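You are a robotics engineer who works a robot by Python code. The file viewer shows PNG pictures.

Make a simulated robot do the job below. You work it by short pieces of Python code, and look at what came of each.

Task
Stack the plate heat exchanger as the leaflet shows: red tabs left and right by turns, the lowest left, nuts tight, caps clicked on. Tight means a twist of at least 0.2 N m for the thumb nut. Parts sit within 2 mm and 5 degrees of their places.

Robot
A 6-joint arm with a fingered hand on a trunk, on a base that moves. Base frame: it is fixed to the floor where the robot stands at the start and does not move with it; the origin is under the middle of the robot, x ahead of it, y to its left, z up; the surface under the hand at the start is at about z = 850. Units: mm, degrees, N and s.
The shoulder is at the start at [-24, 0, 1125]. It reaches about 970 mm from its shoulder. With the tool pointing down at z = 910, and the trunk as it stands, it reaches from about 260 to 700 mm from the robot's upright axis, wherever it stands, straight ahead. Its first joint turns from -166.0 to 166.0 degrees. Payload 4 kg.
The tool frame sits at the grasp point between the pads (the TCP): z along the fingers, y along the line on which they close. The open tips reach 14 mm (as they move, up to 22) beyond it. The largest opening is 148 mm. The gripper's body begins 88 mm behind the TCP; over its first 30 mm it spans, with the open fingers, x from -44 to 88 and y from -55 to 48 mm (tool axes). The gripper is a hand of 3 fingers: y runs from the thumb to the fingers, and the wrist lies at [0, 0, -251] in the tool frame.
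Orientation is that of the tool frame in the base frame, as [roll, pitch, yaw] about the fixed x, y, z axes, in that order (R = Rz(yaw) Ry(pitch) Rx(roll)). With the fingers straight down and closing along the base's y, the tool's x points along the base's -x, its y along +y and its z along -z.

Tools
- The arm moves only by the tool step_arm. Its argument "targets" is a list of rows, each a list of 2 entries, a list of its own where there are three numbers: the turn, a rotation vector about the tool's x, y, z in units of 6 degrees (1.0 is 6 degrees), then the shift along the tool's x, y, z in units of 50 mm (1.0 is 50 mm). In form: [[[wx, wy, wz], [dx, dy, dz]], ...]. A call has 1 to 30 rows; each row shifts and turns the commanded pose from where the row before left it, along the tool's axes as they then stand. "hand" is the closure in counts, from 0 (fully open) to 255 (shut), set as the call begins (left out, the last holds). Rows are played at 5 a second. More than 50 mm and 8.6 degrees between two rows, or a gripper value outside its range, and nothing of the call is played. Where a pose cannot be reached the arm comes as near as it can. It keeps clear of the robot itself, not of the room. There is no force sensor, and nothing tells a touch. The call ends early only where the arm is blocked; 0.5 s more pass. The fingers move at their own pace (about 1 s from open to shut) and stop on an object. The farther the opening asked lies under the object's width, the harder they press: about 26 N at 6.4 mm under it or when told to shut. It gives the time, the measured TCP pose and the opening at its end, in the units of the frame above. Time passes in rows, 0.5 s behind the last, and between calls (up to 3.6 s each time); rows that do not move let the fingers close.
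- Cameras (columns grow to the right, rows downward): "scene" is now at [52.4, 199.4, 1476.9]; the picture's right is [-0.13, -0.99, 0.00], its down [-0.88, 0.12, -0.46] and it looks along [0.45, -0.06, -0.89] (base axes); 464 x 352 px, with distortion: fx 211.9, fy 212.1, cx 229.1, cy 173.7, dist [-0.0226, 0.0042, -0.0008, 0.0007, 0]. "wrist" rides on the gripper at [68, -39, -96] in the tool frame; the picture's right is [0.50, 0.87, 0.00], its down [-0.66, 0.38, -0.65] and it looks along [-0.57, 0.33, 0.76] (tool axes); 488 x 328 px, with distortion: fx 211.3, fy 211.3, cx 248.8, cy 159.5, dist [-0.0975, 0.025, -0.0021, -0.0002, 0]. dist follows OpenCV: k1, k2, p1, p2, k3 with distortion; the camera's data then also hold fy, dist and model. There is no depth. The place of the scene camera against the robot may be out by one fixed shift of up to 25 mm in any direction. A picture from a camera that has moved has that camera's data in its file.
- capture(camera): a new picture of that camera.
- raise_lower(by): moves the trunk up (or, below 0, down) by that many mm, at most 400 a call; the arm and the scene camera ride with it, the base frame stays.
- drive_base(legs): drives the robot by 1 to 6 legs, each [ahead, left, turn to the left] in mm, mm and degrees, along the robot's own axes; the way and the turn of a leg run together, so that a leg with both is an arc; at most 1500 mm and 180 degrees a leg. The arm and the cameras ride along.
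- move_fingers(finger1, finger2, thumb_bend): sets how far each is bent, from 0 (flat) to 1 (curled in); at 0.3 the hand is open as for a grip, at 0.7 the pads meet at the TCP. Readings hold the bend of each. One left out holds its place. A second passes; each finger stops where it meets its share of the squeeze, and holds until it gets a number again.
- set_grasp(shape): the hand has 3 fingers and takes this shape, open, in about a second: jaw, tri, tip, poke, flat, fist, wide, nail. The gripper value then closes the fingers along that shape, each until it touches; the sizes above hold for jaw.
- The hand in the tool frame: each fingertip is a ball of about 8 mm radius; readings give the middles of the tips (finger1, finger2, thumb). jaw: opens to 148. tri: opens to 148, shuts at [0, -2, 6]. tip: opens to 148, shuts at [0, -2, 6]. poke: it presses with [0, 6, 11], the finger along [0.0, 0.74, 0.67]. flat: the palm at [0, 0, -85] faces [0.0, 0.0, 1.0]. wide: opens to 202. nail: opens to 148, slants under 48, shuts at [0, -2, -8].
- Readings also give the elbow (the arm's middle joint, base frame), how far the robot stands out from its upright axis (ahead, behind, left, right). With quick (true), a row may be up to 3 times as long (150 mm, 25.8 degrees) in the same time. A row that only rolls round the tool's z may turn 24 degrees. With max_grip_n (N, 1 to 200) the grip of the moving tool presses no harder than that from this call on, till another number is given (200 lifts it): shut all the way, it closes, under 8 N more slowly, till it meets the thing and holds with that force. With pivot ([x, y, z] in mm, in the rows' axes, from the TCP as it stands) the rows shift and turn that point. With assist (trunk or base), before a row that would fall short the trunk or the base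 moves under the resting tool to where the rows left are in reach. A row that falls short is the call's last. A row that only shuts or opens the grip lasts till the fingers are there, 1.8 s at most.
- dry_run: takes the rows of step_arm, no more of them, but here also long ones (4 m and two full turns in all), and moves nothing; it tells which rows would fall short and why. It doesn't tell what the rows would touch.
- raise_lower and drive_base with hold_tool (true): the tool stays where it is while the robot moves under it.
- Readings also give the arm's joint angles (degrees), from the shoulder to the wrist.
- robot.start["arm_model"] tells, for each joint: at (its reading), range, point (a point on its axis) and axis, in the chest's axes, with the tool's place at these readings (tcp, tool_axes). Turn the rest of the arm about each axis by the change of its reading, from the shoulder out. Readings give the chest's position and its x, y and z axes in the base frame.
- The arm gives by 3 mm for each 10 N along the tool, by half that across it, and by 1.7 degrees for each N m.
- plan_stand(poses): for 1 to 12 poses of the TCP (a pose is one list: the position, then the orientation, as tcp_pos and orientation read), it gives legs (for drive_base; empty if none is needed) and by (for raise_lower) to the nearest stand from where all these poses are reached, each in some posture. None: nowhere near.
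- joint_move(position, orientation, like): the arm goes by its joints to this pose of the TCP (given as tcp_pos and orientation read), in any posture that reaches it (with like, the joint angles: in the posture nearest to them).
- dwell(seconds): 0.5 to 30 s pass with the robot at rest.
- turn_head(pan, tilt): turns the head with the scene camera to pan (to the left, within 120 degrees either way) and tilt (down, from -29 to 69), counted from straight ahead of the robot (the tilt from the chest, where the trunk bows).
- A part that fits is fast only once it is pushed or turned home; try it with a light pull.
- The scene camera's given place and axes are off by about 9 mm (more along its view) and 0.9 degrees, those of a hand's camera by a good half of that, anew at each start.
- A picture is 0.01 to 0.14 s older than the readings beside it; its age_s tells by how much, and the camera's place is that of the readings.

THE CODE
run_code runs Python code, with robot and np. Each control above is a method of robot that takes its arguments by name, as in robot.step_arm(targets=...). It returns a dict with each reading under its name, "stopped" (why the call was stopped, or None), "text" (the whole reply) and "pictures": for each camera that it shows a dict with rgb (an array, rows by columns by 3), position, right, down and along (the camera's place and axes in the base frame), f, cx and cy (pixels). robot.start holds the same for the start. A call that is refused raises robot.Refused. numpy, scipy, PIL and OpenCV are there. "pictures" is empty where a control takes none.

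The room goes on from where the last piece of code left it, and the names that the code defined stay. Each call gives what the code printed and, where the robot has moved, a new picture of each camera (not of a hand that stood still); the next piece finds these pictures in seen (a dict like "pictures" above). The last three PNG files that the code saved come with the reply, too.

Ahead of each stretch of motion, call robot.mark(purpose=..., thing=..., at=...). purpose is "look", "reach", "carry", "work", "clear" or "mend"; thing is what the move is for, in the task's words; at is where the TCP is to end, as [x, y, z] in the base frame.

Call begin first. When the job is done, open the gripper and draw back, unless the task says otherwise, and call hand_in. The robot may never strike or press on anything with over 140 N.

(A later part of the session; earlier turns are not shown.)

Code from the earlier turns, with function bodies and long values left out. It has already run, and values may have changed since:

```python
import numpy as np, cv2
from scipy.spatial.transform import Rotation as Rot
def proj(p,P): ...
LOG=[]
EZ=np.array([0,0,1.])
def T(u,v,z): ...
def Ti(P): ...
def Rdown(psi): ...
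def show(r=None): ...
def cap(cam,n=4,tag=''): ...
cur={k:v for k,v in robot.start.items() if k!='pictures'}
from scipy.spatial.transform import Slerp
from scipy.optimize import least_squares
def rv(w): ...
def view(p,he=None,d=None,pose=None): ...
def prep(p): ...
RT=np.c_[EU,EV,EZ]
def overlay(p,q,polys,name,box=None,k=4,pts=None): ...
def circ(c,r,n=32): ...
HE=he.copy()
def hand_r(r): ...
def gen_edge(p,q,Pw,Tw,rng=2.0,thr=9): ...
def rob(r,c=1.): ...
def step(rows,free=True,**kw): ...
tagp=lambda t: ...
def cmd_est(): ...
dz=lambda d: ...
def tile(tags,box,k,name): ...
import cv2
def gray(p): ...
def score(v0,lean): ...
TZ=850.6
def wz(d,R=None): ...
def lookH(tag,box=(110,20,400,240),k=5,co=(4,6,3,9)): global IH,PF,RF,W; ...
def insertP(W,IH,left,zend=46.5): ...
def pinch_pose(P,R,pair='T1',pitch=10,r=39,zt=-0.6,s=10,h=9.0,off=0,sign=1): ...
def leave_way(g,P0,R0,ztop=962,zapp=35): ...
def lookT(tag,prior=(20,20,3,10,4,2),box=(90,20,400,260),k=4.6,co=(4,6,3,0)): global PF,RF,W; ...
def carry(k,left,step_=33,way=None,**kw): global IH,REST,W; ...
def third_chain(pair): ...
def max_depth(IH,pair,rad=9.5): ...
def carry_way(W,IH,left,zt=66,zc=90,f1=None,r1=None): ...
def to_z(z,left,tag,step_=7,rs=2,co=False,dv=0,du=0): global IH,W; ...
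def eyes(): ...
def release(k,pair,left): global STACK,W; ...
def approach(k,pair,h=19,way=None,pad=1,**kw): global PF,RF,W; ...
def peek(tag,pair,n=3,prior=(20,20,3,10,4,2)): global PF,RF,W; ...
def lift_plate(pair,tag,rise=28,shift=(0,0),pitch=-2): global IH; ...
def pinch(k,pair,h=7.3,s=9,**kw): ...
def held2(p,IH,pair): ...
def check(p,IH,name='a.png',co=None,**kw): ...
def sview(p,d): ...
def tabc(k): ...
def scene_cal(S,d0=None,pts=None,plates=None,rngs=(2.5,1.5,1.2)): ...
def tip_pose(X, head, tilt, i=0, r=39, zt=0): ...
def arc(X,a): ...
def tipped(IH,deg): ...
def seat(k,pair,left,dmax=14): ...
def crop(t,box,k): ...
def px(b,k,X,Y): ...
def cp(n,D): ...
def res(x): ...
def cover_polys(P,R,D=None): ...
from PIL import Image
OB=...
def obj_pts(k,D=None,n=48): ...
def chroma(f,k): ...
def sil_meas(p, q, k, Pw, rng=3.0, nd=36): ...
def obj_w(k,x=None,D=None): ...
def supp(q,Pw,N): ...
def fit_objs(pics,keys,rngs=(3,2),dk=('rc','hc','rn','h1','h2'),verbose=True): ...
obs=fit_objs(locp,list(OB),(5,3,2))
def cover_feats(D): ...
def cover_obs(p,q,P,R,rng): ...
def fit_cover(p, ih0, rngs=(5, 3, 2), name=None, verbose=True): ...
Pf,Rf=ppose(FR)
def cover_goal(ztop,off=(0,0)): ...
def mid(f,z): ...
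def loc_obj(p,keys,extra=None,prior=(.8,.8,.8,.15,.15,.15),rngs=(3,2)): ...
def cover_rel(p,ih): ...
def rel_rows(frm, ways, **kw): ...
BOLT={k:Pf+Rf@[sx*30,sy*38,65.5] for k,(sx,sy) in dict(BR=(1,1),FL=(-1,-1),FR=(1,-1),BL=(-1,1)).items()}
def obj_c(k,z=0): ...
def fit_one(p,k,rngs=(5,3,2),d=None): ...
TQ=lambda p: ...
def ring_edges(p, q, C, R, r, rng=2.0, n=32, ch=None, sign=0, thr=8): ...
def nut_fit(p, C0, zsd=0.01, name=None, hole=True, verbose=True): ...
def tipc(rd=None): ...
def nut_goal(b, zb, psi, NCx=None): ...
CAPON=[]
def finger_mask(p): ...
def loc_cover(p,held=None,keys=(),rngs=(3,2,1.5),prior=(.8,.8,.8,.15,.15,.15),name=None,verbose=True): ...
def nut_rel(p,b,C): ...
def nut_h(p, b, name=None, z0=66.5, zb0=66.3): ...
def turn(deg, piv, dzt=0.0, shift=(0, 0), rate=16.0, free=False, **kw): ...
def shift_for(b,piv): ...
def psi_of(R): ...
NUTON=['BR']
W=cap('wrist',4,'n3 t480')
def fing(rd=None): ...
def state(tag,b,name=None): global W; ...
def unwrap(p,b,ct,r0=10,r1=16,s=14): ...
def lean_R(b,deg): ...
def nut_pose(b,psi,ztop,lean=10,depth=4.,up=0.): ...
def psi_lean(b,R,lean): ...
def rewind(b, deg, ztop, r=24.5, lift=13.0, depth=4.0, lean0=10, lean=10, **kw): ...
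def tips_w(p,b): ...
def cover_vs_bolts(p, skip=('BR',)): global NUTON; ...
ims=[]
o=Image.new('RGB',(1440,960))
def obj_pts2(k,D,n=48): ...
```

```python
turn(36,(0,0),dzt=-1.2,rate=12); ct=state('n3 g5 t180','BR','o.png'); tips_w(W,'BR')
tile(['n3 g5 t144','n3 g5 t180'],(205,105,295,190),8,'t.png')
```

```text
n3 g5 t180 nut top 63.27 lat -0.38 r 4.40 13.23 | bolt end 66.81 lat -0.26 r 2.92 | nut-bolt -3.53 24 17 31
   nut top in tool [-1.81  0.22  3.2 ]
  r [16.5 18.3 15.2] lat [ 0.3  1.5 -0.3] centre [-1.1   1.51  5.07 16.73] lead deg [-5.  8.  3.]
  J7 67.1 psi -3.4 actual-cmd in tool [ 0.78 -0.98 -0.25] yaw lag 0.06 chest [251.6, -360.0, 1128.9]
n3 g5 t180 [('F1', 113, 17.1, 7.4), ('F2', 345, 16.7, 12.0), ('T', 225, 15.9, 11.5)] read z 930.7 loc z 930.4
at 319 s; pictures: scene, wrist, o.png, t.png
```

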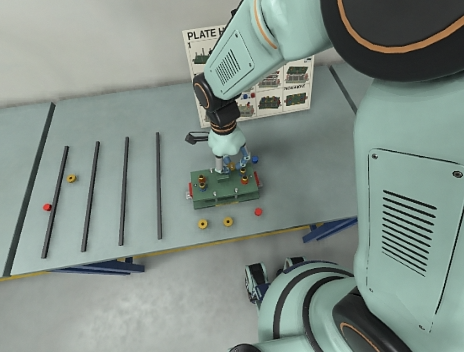

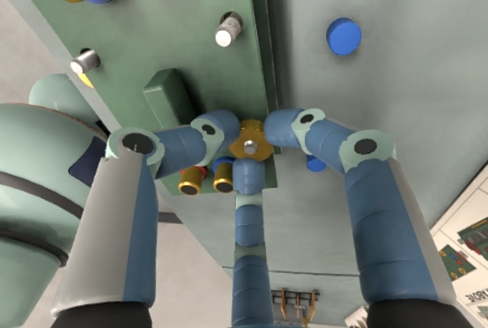

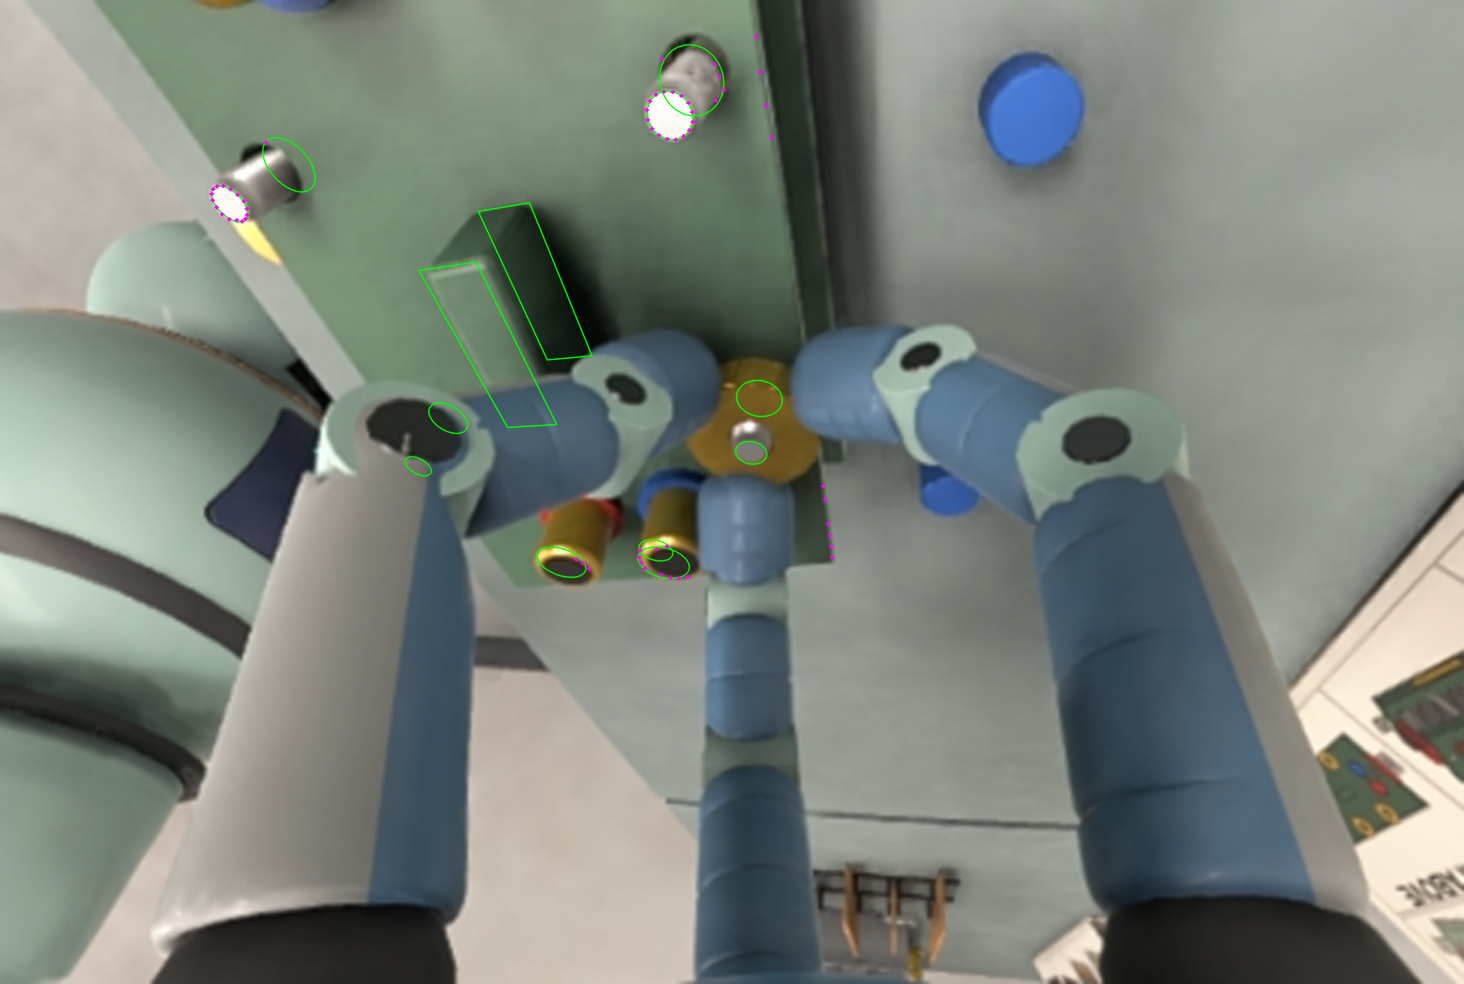

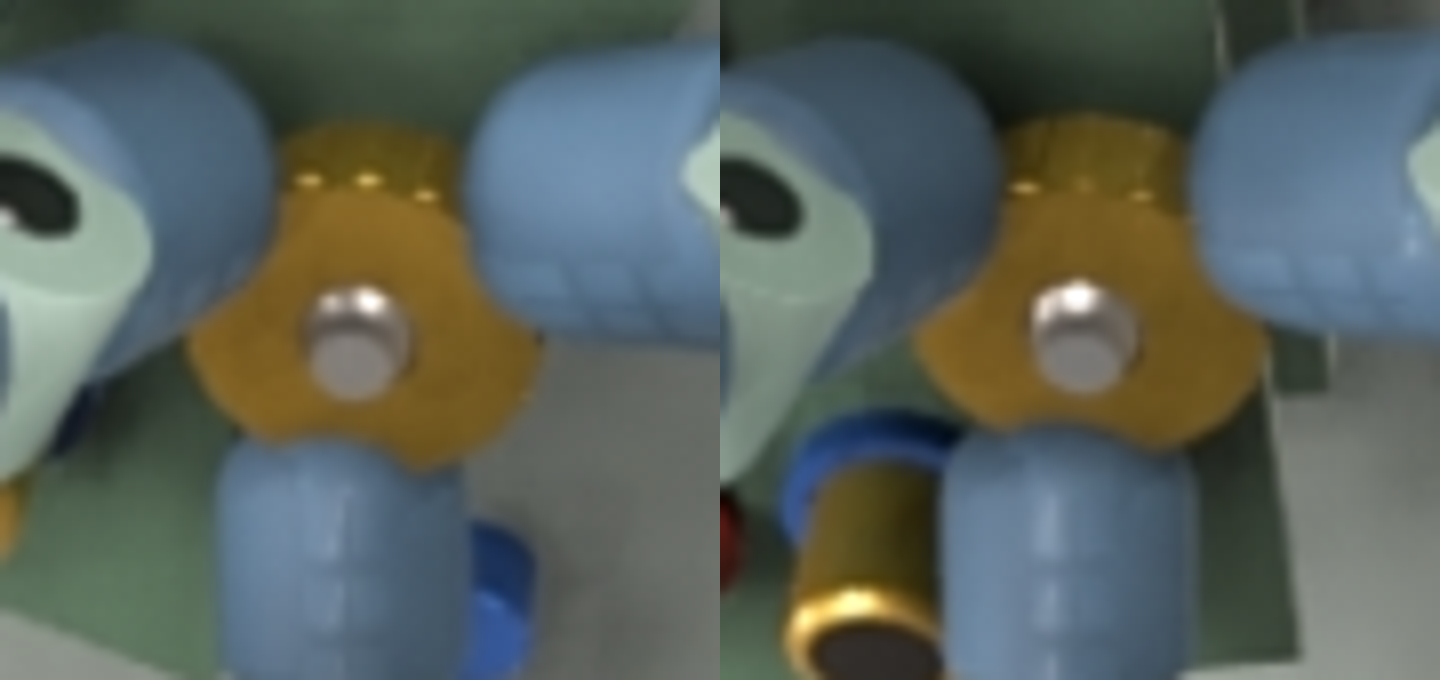

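```python
CORN=dict(BR=(1,1),FL=(-1,-1),FR=(1,-1),BL=(-1,1))
def vis_feats(p,q,PC,RC,held=None):
    fm=finger_mask(p); qt=TQ(p)
    if held is not None:
        uv=proj(qt,np.r_[circ(held[0],held[1]+1),circ(held[0]+[0,0,held[2]],held[1]+1)]); cv2.fillConvexPoly(fm,cv2.convexHull(np.round(uv).astype(np.int32)),1)
    c=RC.T@(q['position']-PC); F=[];Tn=[];Kd=[]
    cyl=[((sx*60,sy*13),10.5 if k in CAPON else 8.6,23) for k,(sx,sy) in CORN.items()]+[((sx*30,sy*38),14 if k in NUTON else 4.6,16.5) for k,(sx,sy) in CORN.items()]+[((x_,0),7.5,22) for x_ in(-11,-4,4,11)]
    for s in(1,-1):
        for x_ in np.linspace(-89,89,40): F.append([x_,s*47.9,0]);Tn.append([1,0,0]);Kd.append('edge' if c[1]*s<48 else 'near')
        for y_ in np.linspace(-45,45,20): F.append([s*92,y_,0]);Tn.append([0,1,0]);Kd.append('edge' if c[0]*s<92 else 'near')
    for k,(sx,sy) in CORN.items():
        for a in np.arange(16)*np.pi/8:
            e=np.array([np.cos(a),np.sin(a),0]); t=[-e[1],e[0],0]
            if k not in NUTON: F.append(np.array([sx*30,sy*38,0])+e*4.88);Tn.append(t);Kd.append('hole')
            F.append(RC.T@(BOLT[k]+e*3.0-PC));Tn.append(t);Kd.append('bolt')
            if k not in CAPON: F.append(np.array([sx*60,sy*13,20])+e*5.82);Tn.append(t);Kd.append('port')
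    F=np.array(F,float);Tn=np.array(Tn,float);Kd=np.array(Kd); ok=np.ones(len(F),bool)
    for (cx_,cy_),r,h in cyl:
        own=(np.hypot(F[:,0]-cx_,F[:,1]-cy_)<r+1)&(F[:,2]>5)
        for z in np.linspace(1,h,10):
            t=(z-F[:,2])/(c[2]-F[:,2]); X=F+(c-F)*t[:,None]; ok&=~((t>0)&(np.hypot(X[:,0]-cx_,X[:,1]-cy_)<r+.4)&~own)
    uv=proj(q,PC+F@RC.T); ok&=(uv.min(1)>2)&(uv[:,0]<485)&(uv[:,1]<325)
    ok[ok]&=fm[np.round(uv[ok,1]).astype(int),np.round(uv[ok,0]).astype(int)]==0
    return F[ok],Tn[ok],Kd[ok]
CX=np.array([-.3,-.3,51.,0,0,0])   # cover in the frame: place and rotation vector
def cpose(x): return Pf+Rf@x[:3],Rf@rv(x[3:])
def loc_both(p,held=None,keys=(),x0=None,cprior=(.8,.8,1.,2,1,1),rngs=(5,3,2,1.5),prior=(.8,.8,.8,.15,.15,.15),name=None,verbose=True):
    # tool pose from bolts, loose parts and readings; the cover's pose is free
    view(p); prep(p); x0=CX if x0 is None else np.array(x0,float); x=np.r_[np.zeros(6),x0]
    for g_ in rngs:
        q=view(p,HE,x[:6]); PC,RC=cpose(x[6:]); F,Tn,Kd=vis_feats(p,q,PC,RC,held); Pw=PC+F@RC.T; isb=Kd=='bolt'
        i1,U1,N1=gen_edge(p,q,Pw[~isb],(Tn@RC.T)[~isb],g_); i2,U2,N2=gen_edge(p,q,Pw[isb],(Tn@RC.T)[isb],min(g_,2)); F1=F[~isb][i1]; k1=Kd[~isb][i1]; X2=Pw[isb][i2]
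        sg=np.array([{'edge':.4,'near':.8,'hole':.5,'port':.4}[k] for k in k1])
        ob=[(k,)+sil_meas(p,q,k,obj_w(k),max(min(g_,3),2)) for k in keys]; ob=[o for o in ob if len(o[1])>=14]
        def f(y):
            q=view(p,HE,y[:6]); PC,RC=cpose(y[6:12]); c=1 if g_<3 else 2.5
            r=[y[:6]/np.array(prior),(y[6:12]-x0)/np.array(cprior),y[12:]/.3,rob(((proj(q,PC+F1@RC.T)-U1)*N1).sum(1)/sg,c)*.6]
            if len(X2): r.append(rob(((proj(q,X2)-U2)*N2).sum(1)/.5,c)*.6)
            for j,(k,N_,h,X_) in enumerate(ob): r.append(rob((supp(q,obj_w(k),N_)-h+y[12+j])/.3)*2/np.sqrt(len(h)))
            return np.concatenate(r)
        s=least_squares(f,np.r_[x,np.zeros(len(ob))]); x=s.x[:12]
    sd=np.sqrt(np.diag(np.linalg.inv(s.jac.T@s.jac)))[:12]; PC,RC=cpose(x[6:]); q=view(p,HE,x[:6])
    hz={k:round(float((Rf.T@(PC+RC@[sx*30,sy*38,0]-Pf))[2]),1) for k,(sx,sy) in CORN.items()}
    if verbose: print(p['tag'],'d',x[:6].round(2),'cover',x[6:].round(2),'sd',sd[6:].round(2),'top at bolts',hz,len(F1),len(X2),[o[0] for o in ob])
    p['d3']=x[:6]; p['cx']=p['cx']; p['cov']=x[6:]; p['loc']=(p['tcp'][0]+x[:3],rv(x[3:6])@p['tcp'][1])
    if name: overlay(p,q,cover_polys(PC,RC)+[circ(b,3) for b in BOLT.values()]+[obj_w(k) for k in keys],name,k=3,pts=np.r_[U1,U2])
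    return x[6:]
xx=CX.copy()
for t in ['n3 g4 t63','n3 g4 t162','n3 g4 t279','n3 re4','n3 g5 t99','n3 g5 t144','n3 g5 t180']:
    xx=loc_both(tagp(t),held=(np.array([-1,0,2.2]),13.3,9),keys=['b1','b2','r1','n1','n2'],x0=xx,name='o.png')
```

```text
n3 g4 t63 d [-0.43  0.06 -0.1   0.01  0.08  0.01] cover [-0.67 -0.94 50.41  0.05  0.04  0.14] sd [0.26 0.19 0.35 0.28 0.18 0.12] top at bolts {'BR': 50.4, 'FL': 50.4, 'FR': 50.4, 'BL': 50.5} 88 10 ['b1', 'b2']
n3 g4 t162 d [-0.19  0.13 -0.45  0.2  -0.13  0.04] cover [ 0.23 -1.11 50.18  0.18  0.51 -0.18] sd [0.26 0.15 0.35 0.38 0.33 0.19] top at bolts {'BR': 50.0, 'FL': 50.3, 'FR': 49.8, 'BL': 50.6} 50 26 ['b1', 'b2', 'n2']
n3 g4 t279 d [ 0.09 -0.99  0.41  0.03  0.03  0.07] cover [-0.35 -0.71 50.59 -0.24 -0.11  0.27] sd [0.38 0.56 0.53 0.5  0.4  0.51] top at bolts {'BR': 50.5, 'FL': 50.7, 'FR': 50.8, 'BL': 50.4} 45 22 ['b1']
n3 re4 d [-0.78 -0.88  0.71 -0.11  0.04  0.08] cover [-0.7  -0.43 50.91 -0.1   0.48  0.01] sd [0.33 0.42 0.45 0.22 0.18 0.17] top at bolts {'BR': 50.6, 'FL': 51.2, 'FR': 50.7, 'BL': 51.1} 103 9 ['n2']
n3 g5 t99 d [-0.15 -0.03 -0.38  0.05  0.03  0.11] cover [-1.28 -0.36 50.43 -1.24  0.1   0.16] sd [0.29 0.27 0.43 0.23 0.21 0.13] top at bolts {'BR': 49.6, 'FL': 51.3, 'FR': 51.2, 'BL': 49.7} 80 7 ['b1', 'b2']
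n3 g5 t144 d [-1.03  0.14 -0.38  0.09 -0.09  0.18] cover [-1.09 -0.07 51.3  -2.95 -0.08  0.36] sd [0.26 0.19 0.34 0.39 0.28 0.15] top at bolts {'BR': 49.4, 'FL': 53.2, 'FR': 53.3, 'BL': 49.3} 44 23 ['b1', 'b2', 'r1']
n3 g5 t180 d [ 0.33 -0.84  0.21  0.11 -0.09  0.16] cover [-0.52  0.76 52.78 -5.4   0.26  0.07] sd [0.25 0.21 0.31 0.37 0.27 0.24] top at bolts {'BR': 49.1, 'FL': 56.5, 'FR': 56.2, 'BL': 49.3} 70 24 ['b1', 'b2']
at 319 s; pictures: o.png
```

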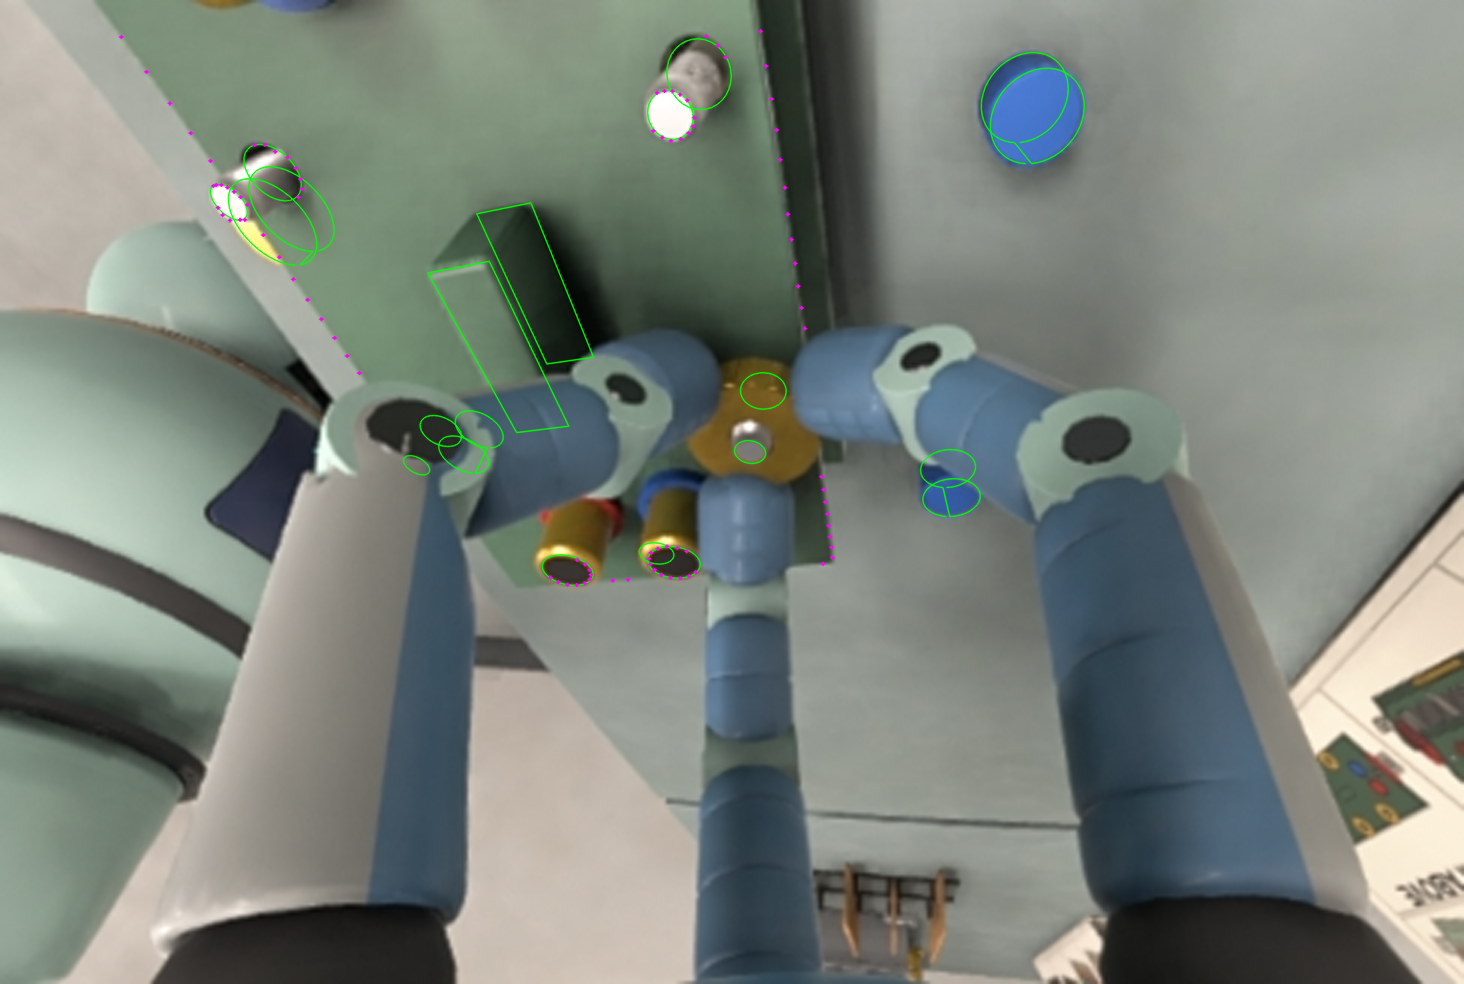

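```python
def state(tag,b,name=None,keys=('b1','b2','r1','n1','n2'),z0=None):
    global W,CX
    W=cap('wrist',4,tag); keys=[k for k in keys if k in LOOSE]
    loc_both(W,held=(np.array([tipc()[0],tipc()[1],2.2]),13.3,9),keys=keys,name=name)
    ct=nut_h(W,b,z0=66.5 if z0 is None else z0); fing()
    P,R=cmd_est(); print('  J7',cur['joint angles'][6],'psi %.1f'%psi_of(R),'actual-cmd in tool',(R.T@(W['loc'][0]-P)).round(2),'yaw lag %.2f'%((psi_of(W['loc'][1])-psi_of(R)+180)%360-180)); tips_w(W,b)
    return ct
LOOSE=['b1','b2','r1','r2','n1','n2','n4']; CX=np.array([-.6,-.5,50.5,0,0,0]); PCV,RCV=cpose(CX)
robot.mark(purpose='mend',thing='thumb nut',at=list(map(float,cur['tcp_pos'])))
turn(-128,(0,0),dzt=-1.0,rate=16); ct=state('n3 back','BR','o.png')
```

```text
n3 back d [-1.25 -1.08  0.06 -0.03  0.01 -0.19] cover [-0.22 -0.55 51.45 -3.47 -0.03  0.31] sd [0.18 0.17 0.32 0.27 0.17 0.11] top at bolts {'BR': 49.2, 'FL': 53.7, 'FR': 53.8, 'BL': 49.1} 106 18 ['b1', 'b2']
n3 back nut top 63.25 lat 0.41 r 4.52 13.13 | bolt end 66.37 lat 0.65 r 2.87 | nut-bolt -3.11 22 13 29
   nut top in tool [ 0.14 -0.15  8.53]
  r [14.3 11.1 12.2] lat [ 6.5 12.  -0.5] centre [-2.46  2.9   2.7  15.22] lead deg [11. 60.  7.]
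  J7 -60.1 psi 125.3 actual-cmd in tool [ 0.97  0.08 -4.6 ] yaw lag -0.58
n3 back [('F1', 208, 16.1, 17.8), ('F2', 74, 16.9, 17.8), ('T', 3, 11.3, 19.1)] read z 935.8 loc z 935.8
at 321 s; pictures: scene, wrist, o.png
```

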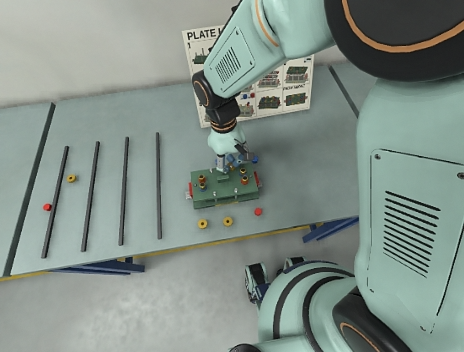

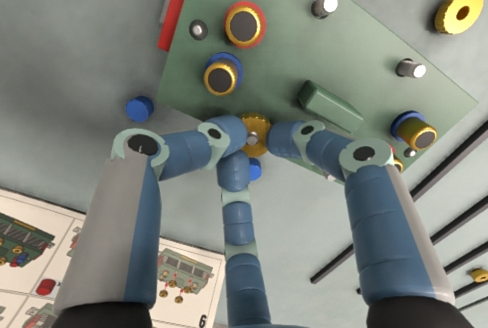

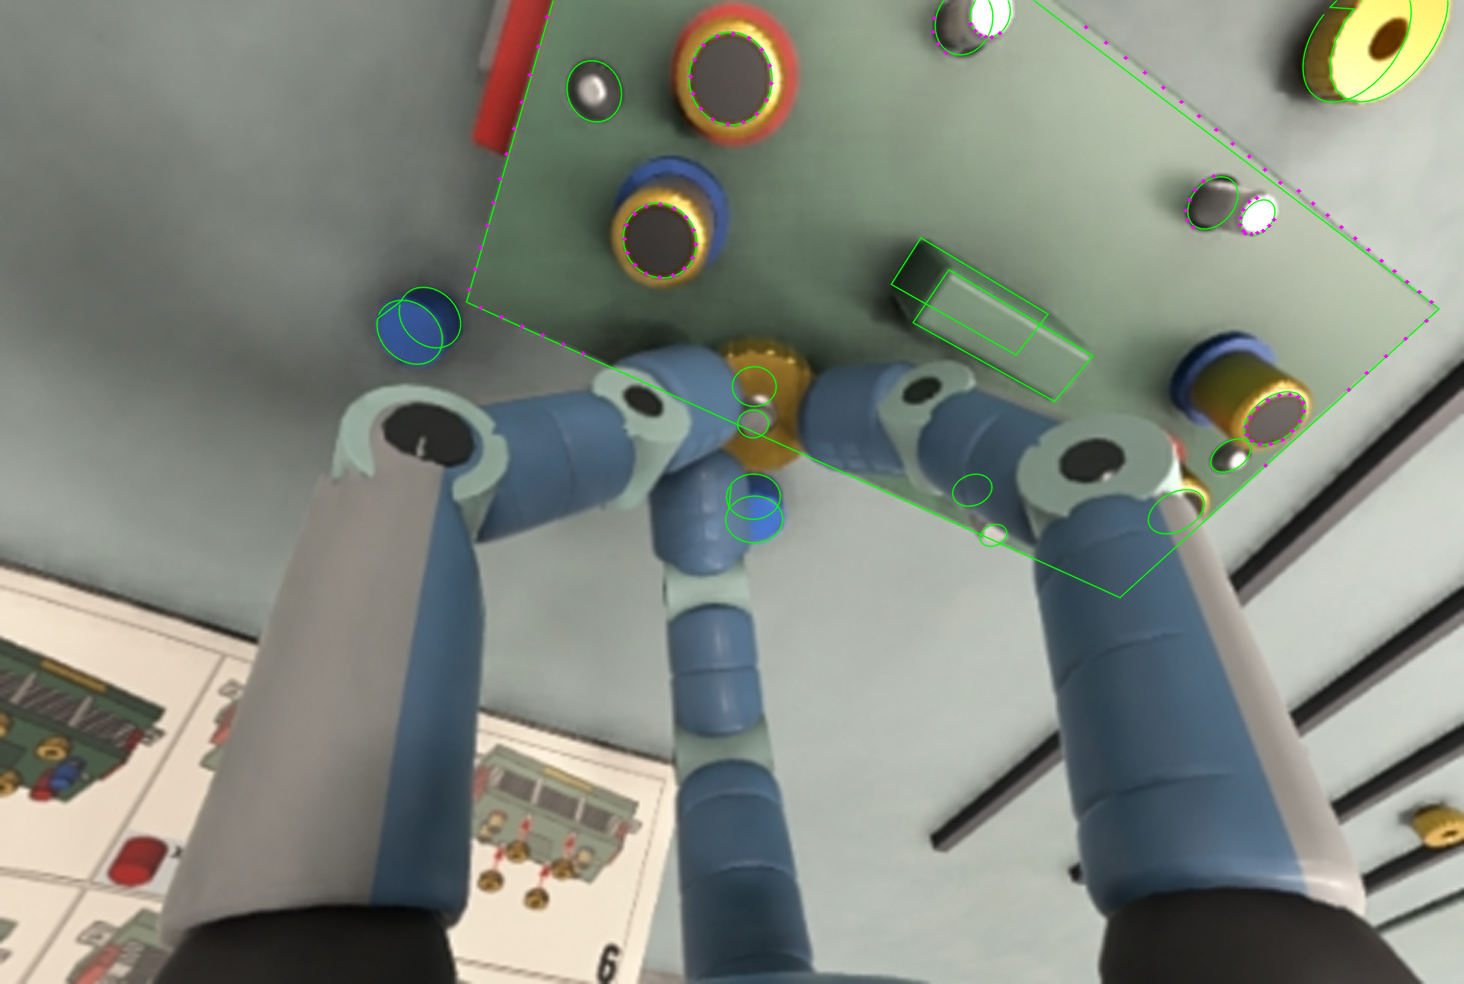

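```python
for t in ['n3 g4 t63','n3 g4 t162','n3 g4 t279','n3 re4','n3 g5 t99','n3 g5 t144','n3 g5 t180','n3 back']:
    p=tagp(t); nut_h(p,'BR',z0=66.5); PC,RC=cpose(p['cov']); print('    cover at boss',[round(float((Rf.T@(PC+RC@[30,y,0]-Pf))[2]),2) for y in (29,38)],'roll',p['cov'][3].round(2))
nut_h(W,'BR','o2.png',z0=66.5)
S=cap('scene',4,'S tilt'); Image.fromarray(S['rgb']).crop((170,135,280,225)).resize((1100,900),Image.BICUBIC).save('s.png')
```

```text
n3 g4 t63 nut top 63.98 lat 0.16 r 4.36 13.19 | bolt end 66.14 lat 0.02 r 2.92 | nut-bolt -2.16 32 18 30
   nut top in tool [ 0.45 -1.05  2.88]
    cover at boss [50.42, 50.42] roll 0.05
n3 g4 t162 nut top 63.82 lat -0.49 r 4.31 13.32 | bolt end 66.61 lat -0.30 r 2.94 | nut-bolt -2.79 28 20 32
   nut top in tool [-1.41 -0.49  3.37]
    cover at boss [50.01, 50.04] roll 0.18
n3 g4 t279 nut top 64.01 lat 0.28 r 4.43 13.18 | bolt end 66.57 lat 0.25 r 3.00 | nut-bolt -2.56 27 17 32
   nut top in tool [-1.02  1.28  3.7 ]
    cover at boss [50.52, 50.48] roll -0.24
n3 re4 nut top 64.17 lat -0.34 r 3.82 13.10 | bolt end 66.81 lat -0.01 r 3.12 | nut-bolt -2.63 28 11 32
   nut top in tool [ 1.44 -0.55  2.72]
    cover at boss [50.61, 50.6] roll -0.1
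n3 g5 t99 nut top 63.27 lat 0.39 r 4.41 13.12 | bolt end 66.31 lat 0.40 r 2.96 | nut-bolt -3.04 32 18 32
   nut top in tool [-0.86 -0.36  2.21]
    cover at boss [49.75, 49.56] roll -1.24
n3 g5 t144 nut top 62.97 lat -0.13 r 4.35 13.22 | bolt end 66.53 lat -0.06 r 2.99 | nut-bolt -3.56 26 19 32
   nut top in tool [-2.38  0.04  3.01]
    cover at boss [49.84, 49.38] roll -2.95
n3 g5 t180 nut top 63.40 lat -0.14 r 4.44 13.24 | bolt end 66.94 lat -0.01 r 2.92 | nut-bolt -3.54 25 16 31
   nut top in tool [-1.87  0.24  3.29]
    cover at boss [49.92, 49.07] roll -5.4
n3 back nut top 63.25 lat 0.41 r 4.52 13.13 | bolt end 66.37 lat 0.65 r 2.87 | nut-bolt -3.11 22 13 29
   nut top in tool [ 0.14 -0.15  8.53]
    cover at boss [49.7, 49.16] roll -3.47
n3 back nut top 63.25 lat 0.41 r 4.52 13.13 | bolt end 66.37 lat 0.65 r 2.87 | nut-bolt -3.11 22 13 29
   nut top in tool [ 0.14 -0.15  8.53]
at 321 s; pictures: o2.png, s.png
```

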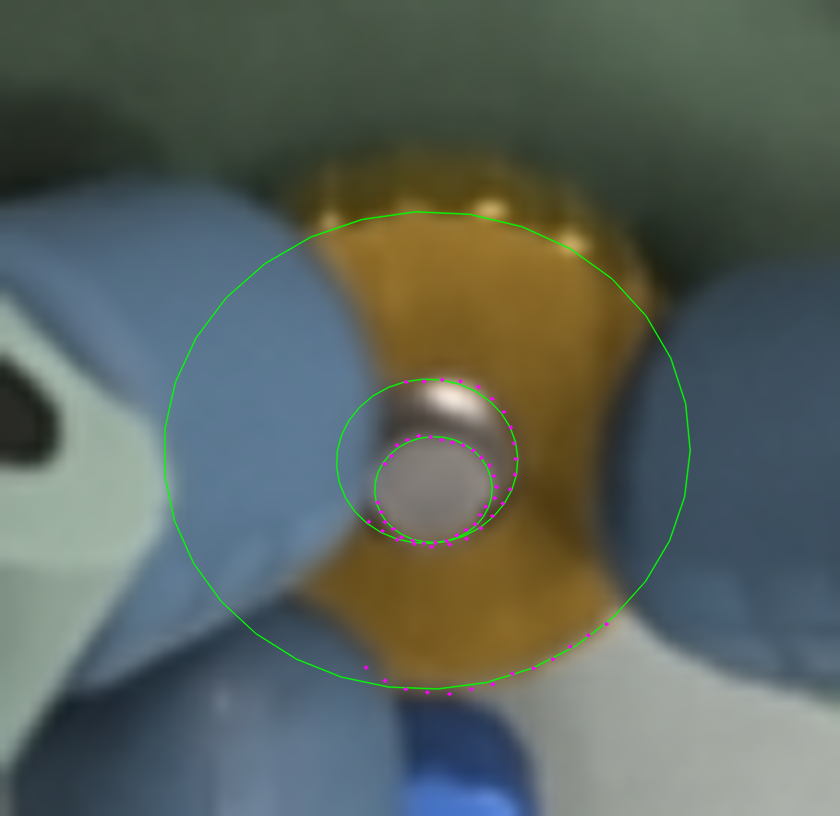

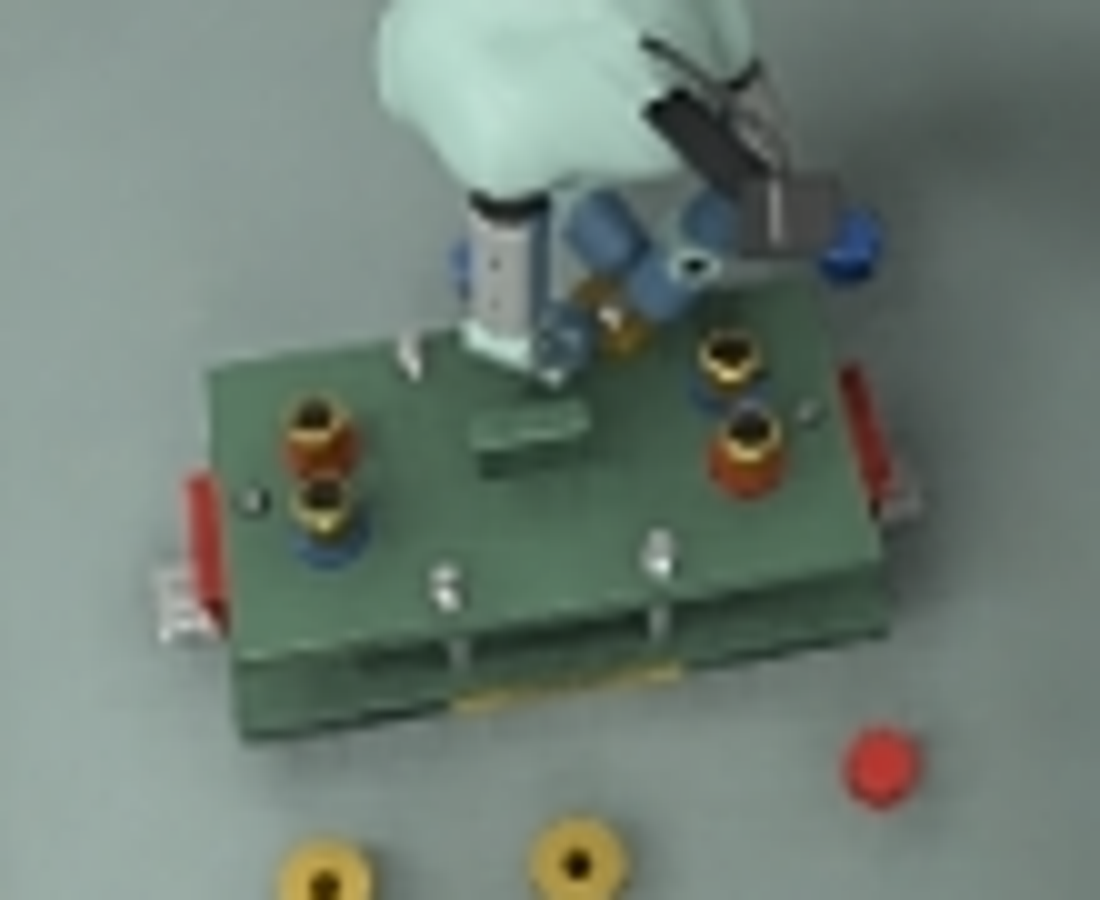

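```python
TT=np.array([0,-24.6,6.])   # thumb tip in the tool frame at this opening
def crank_pose(b,psi,th,ztop,press=2.5,rho=12.,tip=None):
    R=Rdown(psi); X=np.r_[BOLT[b][:2],Pf[2]+ztop+8-press]+RT@[rho*np.cos(np.radians(th)),rho*np.sin(np.radians(th)),0]
    return X-R@(TT if tip is None else tip),R
P0,R0=cmd_est(); ps=psi_lean('BR',R0,10); print(ps)
g=crank_pose('BR',ps,45,63.3); sl=Slerp([0,1],Rot.from_matrix([R0,g[1]]))
ways=[(P0+[0,0,6],R0),(P0+[0,0,13],sl(.25).as_matrix()),((P0+g[0])/2*[1,1,0]+[0,0,947],sl(.7).as_matrix()),(g[0]+[0,0,7],g[1]),(g[0]+[0,0,3.5],g[1])]
robot.mark(purpose='mend',thing='thumb nut',at=g[0].tolist())
step(rel_rows((P0,R0),ways),hand=hand_r(24.6)); show()
W=cap('wrist',4,'n3 crank pre'); loc_both(W,keys=['b1','b2','r1','n1','n2'],x0=[-.3,-.3,51.3,-2.5,0,0],name='o.png'); tips_w(W,'BR'); print(Ti(cmd_est()[0]))
```

```text
124.9150199466567
t 322.7 stopped None tcp [481.5, 35.4, 944.5] uvz [168.5 -49.9 944.5] ori [179.9, 0.0, -145.4] w 32.1 jaw bend [0.61, 0.61, 0.61] 
 tips [[21.0, 12.1, 6.3], [-21.1, 12.2, 6.4], [0.5, -24.5, 4.8]] 
 q [-26.0, 18.3, 0.0, 117.9, -5.4, 37.1, -58.2] base [295.4, -328.7, 36.5] chest [251.7, -360.4, 1129.6]
n3 crank pre d [-1.03  0.47  0.02 -0.02  0.01 -0.05] cover [-0.27  0.25 52.8  -6.87 -0.05  0.  ] sd [0.24 0.2  0.34 0.23 0.19 0.11] top at bolts {'BR': 48.3, 'FL': 57.3, 'FR': 57.4, 'BL': 48.2} 81 17 ['b1', 'b2']
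n3 crank pre [('F1', 201, 32.5, 23.7), ('F2', 133, 41.6, 23.6), ('T', 44, 10.1, 25.1)] read z 944.5 loc z 944.6
[168.18191148 -48.87409213 942.54959077]
at 323 s; pictures: scene, wrist, o.png
```

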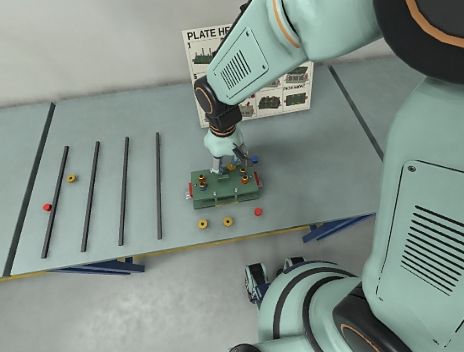

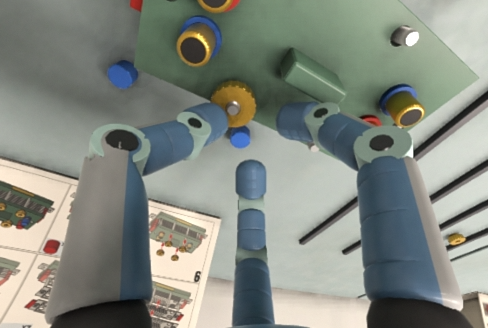

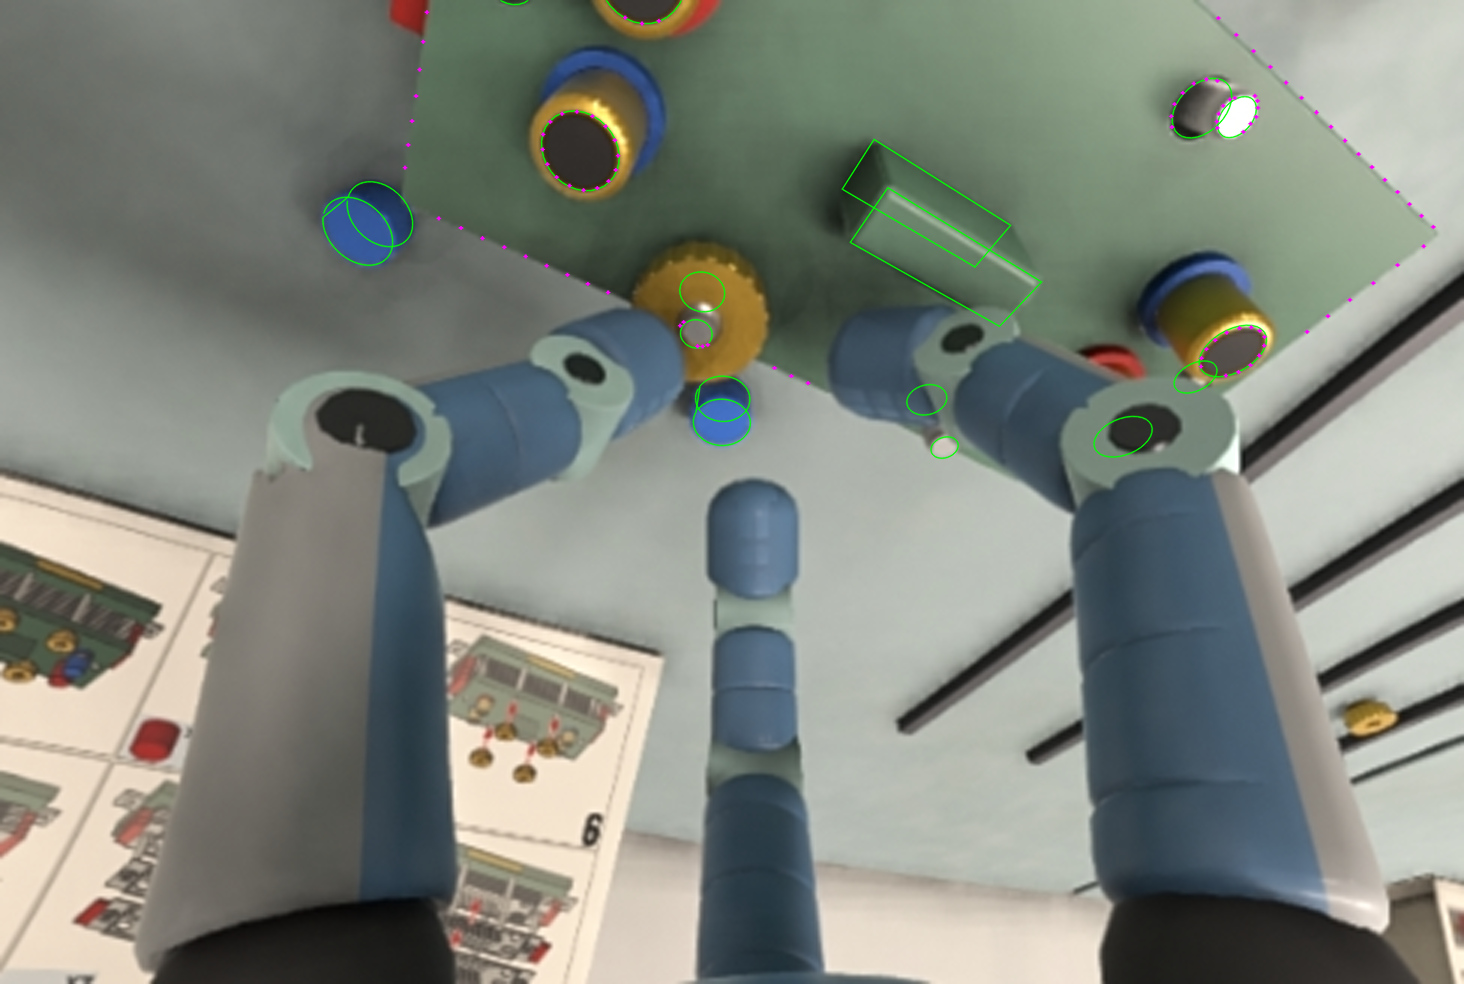

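```python
P0,R0=cmd_est()
ways=[crank_pose('BR',ps,45,63.1,press=p_) for p_ in(1,3)]+[crank_pose('BR',ps,th,63.1,press=3,rho=12.8) for th in (60,80,100,120,140,160)]
step(rel_rows((P0,R0),ways),free=False); show()
W=cap('wrist',4,'n3 crank 1'); loc_both(W,keys=['b1','b2','r1','n1','n2'],x0=[-.3,-.3,51.3,-3,0,0],cprior=(.8,.8,1.5,4,1,1),rngs=(8,5,3,2,1.5),name='o.png'); tips_w(W,'BR'); print(Ti(cmd_est()[0]))
```

```text
t 324.8 stopped None tcp [468.5, 52.1, 942.0] uvz [147.3 -50.3 942. ] ori [-179.7, 0.0, -145.4] w 31.2 jaw bend [0.61, 0.61, 0.62] 
 tips [[21.0, 12.1, 6.3], [-21.1, 12.2, 6.4], [-0.1, -22.3, 5.9]] 
 q [-28.6, 19.6, 0.0, 116.5, -6.5, 37.5, -54.8] base [295.5, -328.7, 36.5] chest [252.0, -361.9, 1129.2]
n3 crank 1 d [-0.3  -0.88 -0.42  0.02 -0.01  0.07] cover [-0.01 -0.28 51.24 -3.42 -0.14  0.07] sd [0.2  0.17 0.34 0.24 0.19 0.11] top at bolts {'BR': 49.0, 'FL': 53.4, 'FR': 53.6, 'BL': 48.9} 78 14 ['b2']
n3 crank 1 [('F1', 195, 51.2, 20.5), ('F2', 149, 55.5, 20.5), ('T', 157, 15.3, 21.2)] read z 942.0 loc z 941.6
[147.65699951 -52.95333079 938.28470029]
at 325 s; pictures: scene, wrist, o.png
```

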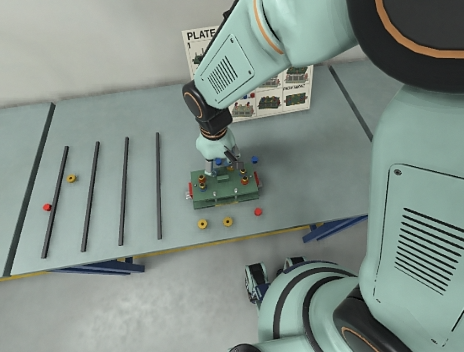

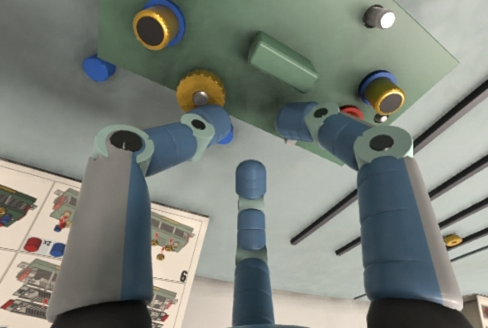

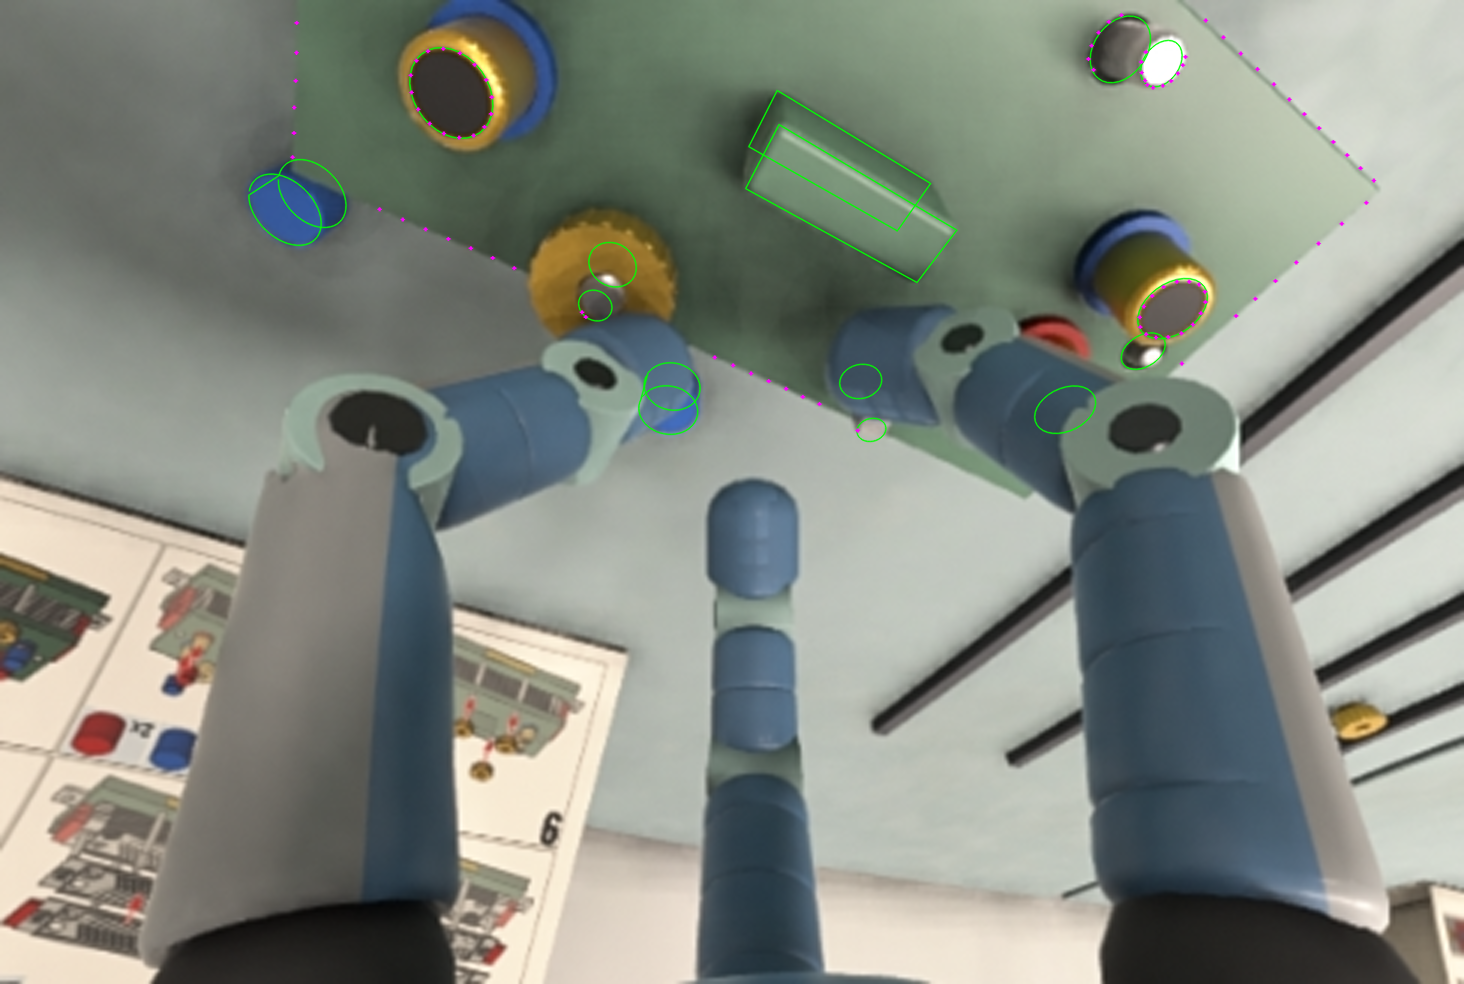

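```python
P0,R0=cmd_est()
ways=[crank_pose('BR',ps,160,63.3,press=-5,rho=12),crank_pose('BR',ps,90,63.3,press=-5,rho=5),crank_pose('BR',ps,20,63.3,press=-3,rho=11.5),crank_pose('BR',ps,20,63.3,press=2.5,rho=11.5)]+[crank_pose('BR',ps,th,63.3,press=2.5,rho=11) for th in (40,60,80,100,120,140,160)]
step(rel_rows((P0,R0),ways),free=False); show()
W=cap('wrist',4,'n3 crank 2'); loc_both(W,keys=['b1','b2','r1','n1','n2'],x0=[-.3,-.3,50.8,-1,0,0],cprior=(.8,.8,1.5,4,1,1),rngs=(8,5,3,2,1.5),name='o.png'); tips_w(W,'BR'); print(Ti(cmd_est()[0]))
```

```text
t 327.3 stopped None tcp [468.4, 49.5, 940.9] uvz [149.3 -51.9 940.9] ori [-179.8, 0.0, -145.4] w 31.2 jaw bend [0.61, 0.61, 0.62] 
 tips [[21.0, 12.1, 6.3], [-21.1, 12.2, 6.4], [-0.5, -22.9, 5.5]] 
 q [-28.4, 19.3, 0.0, 116.9, -6.2, 37.2, -55.2] base [295.4, -328.7, 36.5] chest [251.8, -361.6, 1129.2]
n3 crank 2 d [-1.12  0.12  0.43  0.01  0.03 -0.04] cover [-0.13  0.09 51.29 -3.39 -0.18  0.04] sd [0.24 0.17 0.35 0.23 0.2  0.11] top at bolts {'BR': 49.1, 'FL': 53.4, 'FR': 53.6, 'BL': 49.0} 77 12 ['b1', 'b2']
n3 crank 2 [('F1', 197, 50.1, 20.8), ('F2', 149, 53.5, 20.7), ('T', 156, 13.0, 21.7)] read z 940.9 loc z 941.8
[149.34844622 -53.56896705 938.98470029]
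at 327 s; pictures: scene, wrist, o.png
```

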